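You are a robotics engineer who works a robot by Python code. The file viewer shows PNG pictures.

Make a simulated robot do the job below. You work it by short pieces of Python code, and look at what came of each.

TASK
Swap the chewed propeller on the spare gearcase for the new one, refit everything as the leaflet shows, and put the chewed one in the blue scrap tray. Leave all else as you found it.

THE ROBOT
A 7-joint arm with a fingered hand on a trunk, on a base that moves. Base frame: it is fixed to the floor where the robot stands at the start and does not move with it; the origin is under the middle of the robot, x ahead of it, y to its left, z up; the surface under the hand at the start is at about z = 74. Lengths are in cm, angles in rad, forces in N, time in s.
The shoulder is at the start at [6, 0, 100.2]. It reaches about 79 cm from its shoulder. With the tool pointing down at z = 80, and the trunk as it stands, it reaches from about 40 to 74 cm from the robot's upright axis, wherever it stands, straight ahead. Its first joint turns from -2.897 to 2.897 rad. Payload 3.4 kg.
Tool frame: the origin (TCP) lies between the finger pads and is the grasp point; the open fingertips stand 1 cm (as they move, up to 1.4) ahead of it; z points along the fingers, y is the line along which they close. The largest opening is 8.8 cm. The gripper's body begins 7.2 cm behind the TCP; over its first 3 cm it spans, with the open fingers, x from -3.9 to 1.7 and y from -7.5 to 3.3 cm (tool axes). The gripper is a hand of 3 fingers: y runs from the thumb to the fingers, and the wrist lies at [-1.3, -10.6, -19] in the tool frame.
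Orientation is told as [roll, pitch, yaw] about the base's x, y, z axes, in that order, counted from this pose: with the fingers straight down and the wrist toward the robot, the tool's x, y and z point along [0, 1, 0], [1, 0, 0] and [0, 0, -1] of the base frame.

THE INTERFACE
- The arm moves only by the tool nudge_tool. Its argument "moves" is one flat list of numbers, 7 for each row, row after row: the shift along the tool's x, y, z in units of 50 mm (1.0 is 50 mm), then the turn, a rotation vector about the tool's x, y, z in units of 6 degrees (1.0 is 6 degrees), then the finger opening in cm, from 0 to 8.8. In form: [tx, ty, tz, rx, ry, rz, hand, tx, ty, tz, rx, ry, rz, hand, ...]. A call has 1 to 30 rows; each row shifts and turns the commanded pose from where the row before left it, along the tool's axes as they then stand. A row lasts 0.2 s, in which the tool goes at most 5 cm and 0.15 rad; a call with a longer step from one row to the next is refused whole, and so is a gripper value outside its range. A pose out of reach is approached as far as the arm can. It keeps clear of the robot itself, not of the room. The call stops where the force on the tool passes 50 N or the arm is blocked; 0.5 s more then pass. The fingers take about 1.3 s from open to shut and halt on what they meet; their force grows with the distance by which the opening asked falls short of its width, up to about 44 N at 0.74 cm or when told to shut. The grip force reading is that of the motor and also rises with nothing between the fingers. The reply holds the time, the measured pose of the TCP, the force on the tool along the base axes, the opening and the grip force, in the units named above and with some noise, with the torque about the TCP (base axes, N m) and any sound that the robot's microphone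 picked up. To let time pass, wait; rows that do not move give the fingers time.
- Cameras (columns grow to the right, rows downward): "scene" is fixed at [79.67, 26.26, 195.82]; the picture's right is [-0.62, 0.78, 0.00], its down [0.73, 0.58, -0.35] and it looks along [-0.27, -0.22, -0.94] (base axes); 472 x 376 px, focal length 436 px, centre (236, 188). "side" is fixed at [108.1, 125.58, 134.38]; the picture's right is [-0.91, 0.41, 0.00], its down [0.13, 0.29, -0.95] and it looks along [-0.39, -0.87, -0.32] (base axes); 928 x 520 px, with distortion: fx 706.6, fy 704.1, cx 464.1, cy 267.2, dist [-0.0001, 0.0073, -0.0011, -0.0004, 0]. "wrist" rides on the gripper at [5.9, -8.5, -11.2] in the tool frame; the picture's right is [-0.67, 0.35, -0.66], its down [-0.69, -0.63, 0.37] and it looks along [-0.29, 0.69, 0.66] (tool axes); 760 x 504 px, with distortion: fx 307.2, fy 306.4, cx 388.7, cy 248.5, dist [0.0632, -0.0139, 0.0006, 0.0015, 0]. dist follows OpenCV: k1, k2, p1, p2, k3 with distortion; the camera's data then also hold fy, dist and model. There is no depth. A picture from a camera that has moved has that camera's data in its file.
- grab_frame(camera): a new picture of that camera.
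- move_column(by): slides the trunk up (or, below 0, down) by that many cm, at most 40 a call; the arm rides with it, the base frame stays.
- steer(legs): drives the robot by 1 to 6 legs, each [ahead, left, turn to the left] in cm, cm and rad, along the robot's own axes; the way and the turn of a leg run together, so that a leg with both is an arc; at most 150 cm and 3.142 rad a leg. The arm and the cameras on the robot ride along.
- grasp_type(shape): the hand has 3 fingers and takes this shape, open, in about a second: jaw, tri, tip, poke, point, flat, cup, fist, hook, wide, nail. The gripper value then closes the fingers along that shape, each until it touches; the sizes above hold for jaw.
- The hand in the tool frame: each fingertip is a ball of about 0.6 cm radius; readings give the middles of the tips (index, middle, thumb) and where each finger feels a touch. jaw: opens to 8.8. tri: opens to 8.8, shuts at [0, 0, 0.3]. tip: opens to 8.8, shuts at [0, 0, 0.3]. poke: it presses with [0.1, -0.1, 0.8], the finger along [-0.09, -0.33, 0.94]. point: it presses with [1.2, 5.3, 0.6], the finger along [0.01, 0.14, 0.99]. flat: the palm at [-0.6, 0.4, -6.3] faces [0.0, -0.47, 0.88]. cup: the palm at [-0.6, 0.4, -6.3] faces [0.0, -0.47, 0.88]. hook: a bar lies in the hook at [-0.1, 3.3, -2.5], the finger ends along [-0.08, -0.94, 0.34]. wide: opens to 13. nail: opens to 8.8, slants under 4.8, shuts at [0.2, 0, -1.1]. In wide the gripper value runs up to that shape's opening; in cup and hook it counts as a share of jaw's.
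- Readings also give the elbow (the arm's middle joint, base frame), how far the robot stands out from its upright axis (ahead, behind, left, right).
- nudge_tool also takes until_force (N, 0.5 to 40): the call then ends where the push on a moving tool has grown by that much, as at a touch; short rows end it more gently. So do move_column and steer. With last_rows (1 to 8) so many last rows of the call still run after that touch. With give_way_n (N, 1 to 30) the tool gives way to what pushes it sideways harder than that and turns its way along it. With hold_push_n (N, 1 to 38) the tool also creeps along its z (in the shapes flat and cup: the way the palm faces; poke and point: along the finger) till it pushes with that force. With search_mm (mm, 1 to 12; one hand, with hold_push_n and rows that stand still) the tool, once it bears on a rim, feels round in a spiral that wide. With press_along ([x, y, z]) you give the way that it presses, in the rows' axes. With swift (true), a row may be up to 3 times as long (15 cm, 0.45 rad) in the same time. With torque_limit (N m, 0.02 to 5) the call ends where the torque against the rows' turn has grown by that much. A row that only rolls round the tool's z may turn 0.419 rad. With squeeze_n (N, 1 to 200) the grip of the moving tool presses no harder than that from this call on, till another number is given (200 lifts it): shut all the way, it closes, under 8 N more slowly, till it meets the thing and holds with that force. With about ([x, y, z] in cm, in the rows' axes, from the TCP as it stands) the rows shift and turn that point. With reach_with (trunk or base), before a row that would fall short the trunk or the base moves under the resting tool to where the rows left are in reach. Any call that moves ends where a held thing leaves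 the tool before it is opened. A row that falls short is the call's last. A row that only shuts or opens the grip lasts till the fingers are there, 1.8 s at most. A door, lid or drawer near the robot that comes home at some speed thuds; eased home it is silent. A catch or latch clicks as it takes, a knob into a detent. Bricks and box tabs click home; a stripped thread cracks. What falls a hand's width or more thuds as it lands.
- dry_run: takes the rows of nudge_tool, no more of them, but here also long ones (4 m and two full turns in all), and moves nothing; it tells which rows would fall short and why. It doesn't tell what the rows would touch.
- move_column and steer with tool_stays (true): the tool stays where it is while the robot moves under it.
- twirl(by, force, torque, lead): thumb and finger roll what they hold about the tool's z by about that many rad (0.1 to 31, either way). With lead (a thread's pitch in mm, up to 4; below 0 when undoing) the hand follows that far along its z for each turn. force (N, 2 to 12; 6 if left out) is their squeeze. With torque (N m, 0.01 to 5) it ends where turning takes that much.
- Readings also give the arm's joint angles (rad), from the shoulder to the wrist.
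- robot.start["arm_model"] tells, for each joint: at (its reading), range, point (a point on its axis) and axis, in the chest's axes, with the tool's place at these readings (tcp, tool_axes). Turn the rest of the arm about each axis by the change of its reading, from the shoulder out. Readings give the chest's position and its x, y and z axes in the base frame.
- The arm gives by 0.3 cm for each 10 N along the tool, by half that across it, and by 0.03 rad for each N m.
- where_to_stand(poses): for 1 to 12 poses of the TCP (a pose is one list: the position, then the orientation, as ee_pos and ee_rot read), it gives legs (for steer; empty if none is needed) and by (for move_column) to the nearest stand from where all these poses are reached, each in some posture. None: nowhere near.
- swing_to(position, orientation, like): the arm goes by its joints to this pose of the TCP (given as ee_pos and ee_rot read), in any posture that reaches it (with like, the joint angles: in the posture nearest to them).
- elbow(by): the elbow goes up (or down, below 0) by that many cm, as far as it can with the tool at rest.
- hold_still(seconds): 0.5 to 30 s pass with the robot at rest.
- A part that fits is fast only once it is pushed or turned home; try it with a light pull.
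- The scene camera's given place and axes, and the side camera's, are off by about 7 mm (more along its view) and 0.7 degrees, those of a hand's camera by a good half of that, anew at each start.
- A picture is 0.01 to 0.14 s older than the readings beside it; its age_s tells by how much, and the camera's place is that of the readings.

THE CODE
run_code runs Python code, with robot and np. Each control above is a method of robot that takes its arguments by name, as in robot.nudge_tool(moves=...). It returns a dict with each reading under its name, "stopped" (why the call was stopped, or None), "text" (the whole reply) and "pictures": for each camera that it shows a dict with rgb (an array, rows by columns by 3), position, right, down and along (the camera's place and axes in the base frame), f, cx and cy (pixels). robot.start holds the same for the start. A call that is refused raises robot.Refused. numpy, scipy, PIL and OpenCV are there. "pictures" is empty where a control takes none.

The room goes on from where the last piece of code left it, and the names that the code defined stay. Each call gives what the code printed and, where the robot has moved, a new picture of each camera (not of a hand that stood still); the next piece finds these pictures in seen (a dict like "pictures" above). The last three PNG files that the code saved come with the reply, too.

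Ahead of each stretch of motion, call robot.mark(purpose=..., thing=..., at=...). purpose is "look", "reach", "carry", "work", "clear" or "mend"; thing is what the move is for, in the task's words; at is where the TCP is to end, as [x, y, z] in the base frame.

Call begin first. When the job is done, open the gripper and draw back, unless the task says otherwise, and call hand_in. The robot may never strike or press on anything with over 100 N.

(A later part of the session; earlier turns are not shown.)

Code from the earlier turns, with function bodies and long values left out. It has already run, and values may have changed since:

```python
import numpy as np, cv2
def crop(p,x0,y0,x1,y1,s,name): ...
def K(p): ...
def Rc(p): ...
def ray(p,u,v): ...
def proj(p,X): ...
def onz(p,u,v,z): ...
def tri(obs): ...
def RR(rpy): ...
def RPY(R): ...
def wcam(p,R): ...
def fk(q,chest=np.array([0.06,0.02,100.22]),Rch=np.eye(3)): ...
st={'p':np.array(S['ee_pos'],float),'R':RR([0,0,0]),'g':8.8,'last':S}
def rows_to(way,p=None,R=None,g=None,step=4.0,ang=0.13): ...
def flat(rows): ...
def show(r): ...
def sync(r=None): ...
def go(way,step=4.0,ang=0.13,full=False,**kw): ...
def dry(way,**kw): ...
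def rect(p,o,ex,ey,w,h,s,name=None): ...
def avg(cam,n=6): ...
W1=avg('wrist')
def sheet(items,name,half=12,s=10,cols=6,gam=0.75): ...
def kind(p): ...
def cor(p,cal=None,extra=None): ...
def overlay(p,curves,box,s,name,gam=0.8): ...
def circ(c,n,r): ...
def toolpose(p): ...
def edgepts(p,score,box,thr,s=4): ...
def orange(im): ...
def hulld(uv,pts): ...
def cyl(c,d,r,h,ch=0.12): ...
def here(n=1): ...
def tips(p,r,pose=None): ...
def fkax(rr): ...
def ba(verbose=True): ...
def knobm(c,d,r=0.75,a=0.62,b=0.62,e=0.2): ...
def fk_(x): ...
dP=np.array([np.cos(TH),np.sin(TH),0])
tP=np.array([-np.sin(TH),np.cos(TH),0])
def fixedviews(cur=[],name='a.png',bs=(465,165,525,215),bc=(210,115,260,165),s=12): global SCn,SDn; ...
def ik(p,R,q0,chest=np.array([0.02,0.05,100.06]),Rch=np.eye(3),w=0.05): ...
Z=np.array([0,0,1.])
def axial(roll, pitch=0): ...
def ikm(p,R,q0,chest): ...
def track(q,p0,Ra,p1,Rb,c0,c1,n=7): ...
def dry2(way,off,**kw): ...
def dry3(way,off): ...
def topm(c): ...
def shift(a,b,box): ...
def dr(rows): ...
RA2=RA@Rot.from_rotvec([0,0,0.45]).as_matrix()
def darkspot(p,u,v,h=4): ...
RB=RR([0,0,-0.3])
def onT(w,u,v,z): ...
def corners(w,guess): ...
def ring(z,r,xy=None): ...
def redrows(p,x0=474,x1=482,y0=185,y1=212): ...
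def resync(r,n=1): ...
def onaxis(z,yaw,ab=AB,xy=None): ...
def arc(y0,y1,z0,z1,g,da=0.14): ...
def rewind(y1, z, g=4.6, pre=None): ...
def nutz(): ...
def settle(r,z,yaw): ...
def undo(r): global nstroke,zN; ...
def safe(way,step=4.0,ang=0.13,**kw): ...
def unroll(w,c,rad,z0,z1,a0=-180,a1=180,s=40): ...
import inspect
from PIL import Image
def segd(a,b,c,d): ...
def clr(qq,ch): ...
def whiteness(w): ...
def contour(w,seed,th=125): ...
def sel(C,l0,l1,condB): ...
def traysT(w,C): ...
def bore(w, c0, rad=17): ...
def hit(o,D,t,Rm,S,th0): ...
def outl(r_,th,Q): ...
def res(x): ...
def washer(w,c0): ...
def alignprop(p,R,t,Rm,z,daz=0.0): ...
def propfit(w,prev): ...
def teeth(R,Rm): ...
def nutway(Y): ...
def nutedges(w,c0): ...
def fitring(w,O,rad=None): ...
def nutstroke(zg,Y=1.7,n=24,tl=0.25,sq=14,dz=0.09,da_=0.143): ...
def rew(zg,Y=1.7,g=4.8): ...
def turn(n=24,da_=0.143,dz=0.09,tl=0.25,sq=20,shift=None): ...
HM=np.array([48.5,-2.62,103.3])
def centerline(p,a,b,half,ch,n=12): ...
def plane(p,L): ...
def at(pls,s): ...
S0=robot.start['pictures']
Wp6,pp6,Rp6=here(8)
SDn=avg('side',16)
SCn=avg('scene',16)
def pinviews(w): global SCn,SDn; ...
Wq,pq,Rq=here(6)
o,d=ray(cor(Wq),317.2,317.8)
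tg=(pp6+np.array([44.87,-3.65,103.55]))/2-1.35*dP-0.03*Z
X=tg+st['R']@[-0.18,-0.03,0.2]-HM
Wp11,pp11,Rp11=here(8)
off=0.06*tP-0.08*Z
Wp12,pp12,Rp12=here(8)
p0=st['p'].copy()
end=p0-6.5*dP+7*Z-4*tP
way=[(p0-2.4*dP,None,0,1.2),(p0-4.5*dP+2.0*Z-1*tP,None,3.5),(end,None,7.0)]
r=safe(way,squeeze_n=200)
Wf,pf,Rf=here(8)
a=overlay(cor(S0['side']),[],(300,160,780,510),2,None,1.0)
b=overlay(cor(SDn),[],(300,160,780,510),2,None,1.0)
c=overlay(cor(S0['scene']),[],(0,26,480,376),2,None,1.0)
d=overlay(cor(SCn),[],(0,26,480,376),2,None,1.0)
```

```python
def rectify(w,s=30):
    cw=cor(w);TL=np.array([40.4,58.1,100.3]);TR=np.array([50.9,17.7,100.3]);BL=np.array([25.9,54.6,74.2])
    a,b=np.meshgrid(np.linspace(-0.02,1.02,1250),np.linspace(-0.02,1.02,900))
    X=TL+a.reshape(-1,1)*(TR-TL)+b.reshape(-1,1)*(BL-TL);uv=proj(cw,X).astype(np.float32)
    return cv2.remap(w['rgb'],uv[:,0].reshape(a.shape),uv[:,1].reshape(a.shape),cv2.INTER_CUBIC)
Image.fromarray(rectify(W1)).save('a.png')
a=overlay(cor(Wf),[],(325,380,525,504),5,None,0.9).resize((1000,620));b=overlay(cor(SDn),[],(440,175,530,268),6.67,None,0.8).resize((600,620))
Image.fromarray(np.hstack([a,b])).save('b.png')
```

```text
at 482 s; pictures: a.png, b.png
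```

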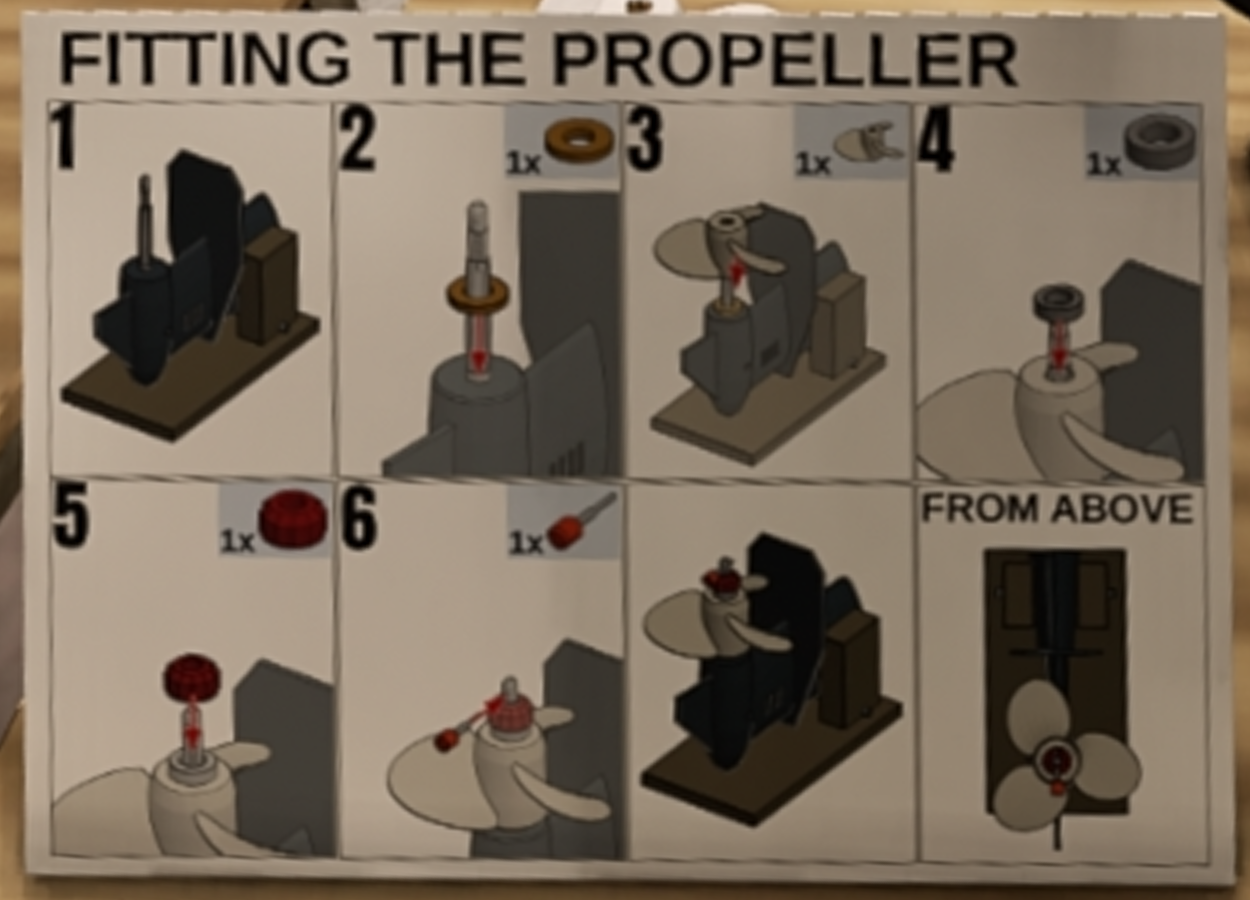

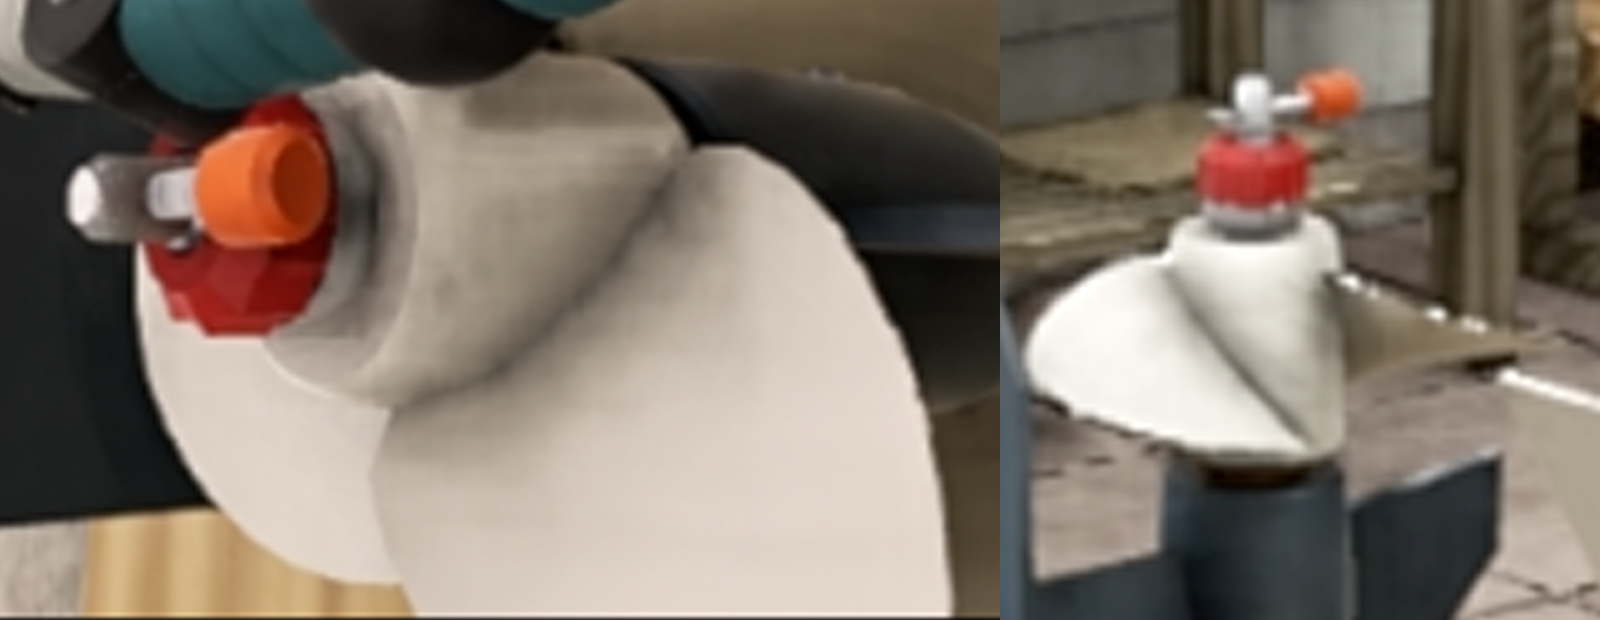

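Request:
hand_in()

```text
Handed in.
```

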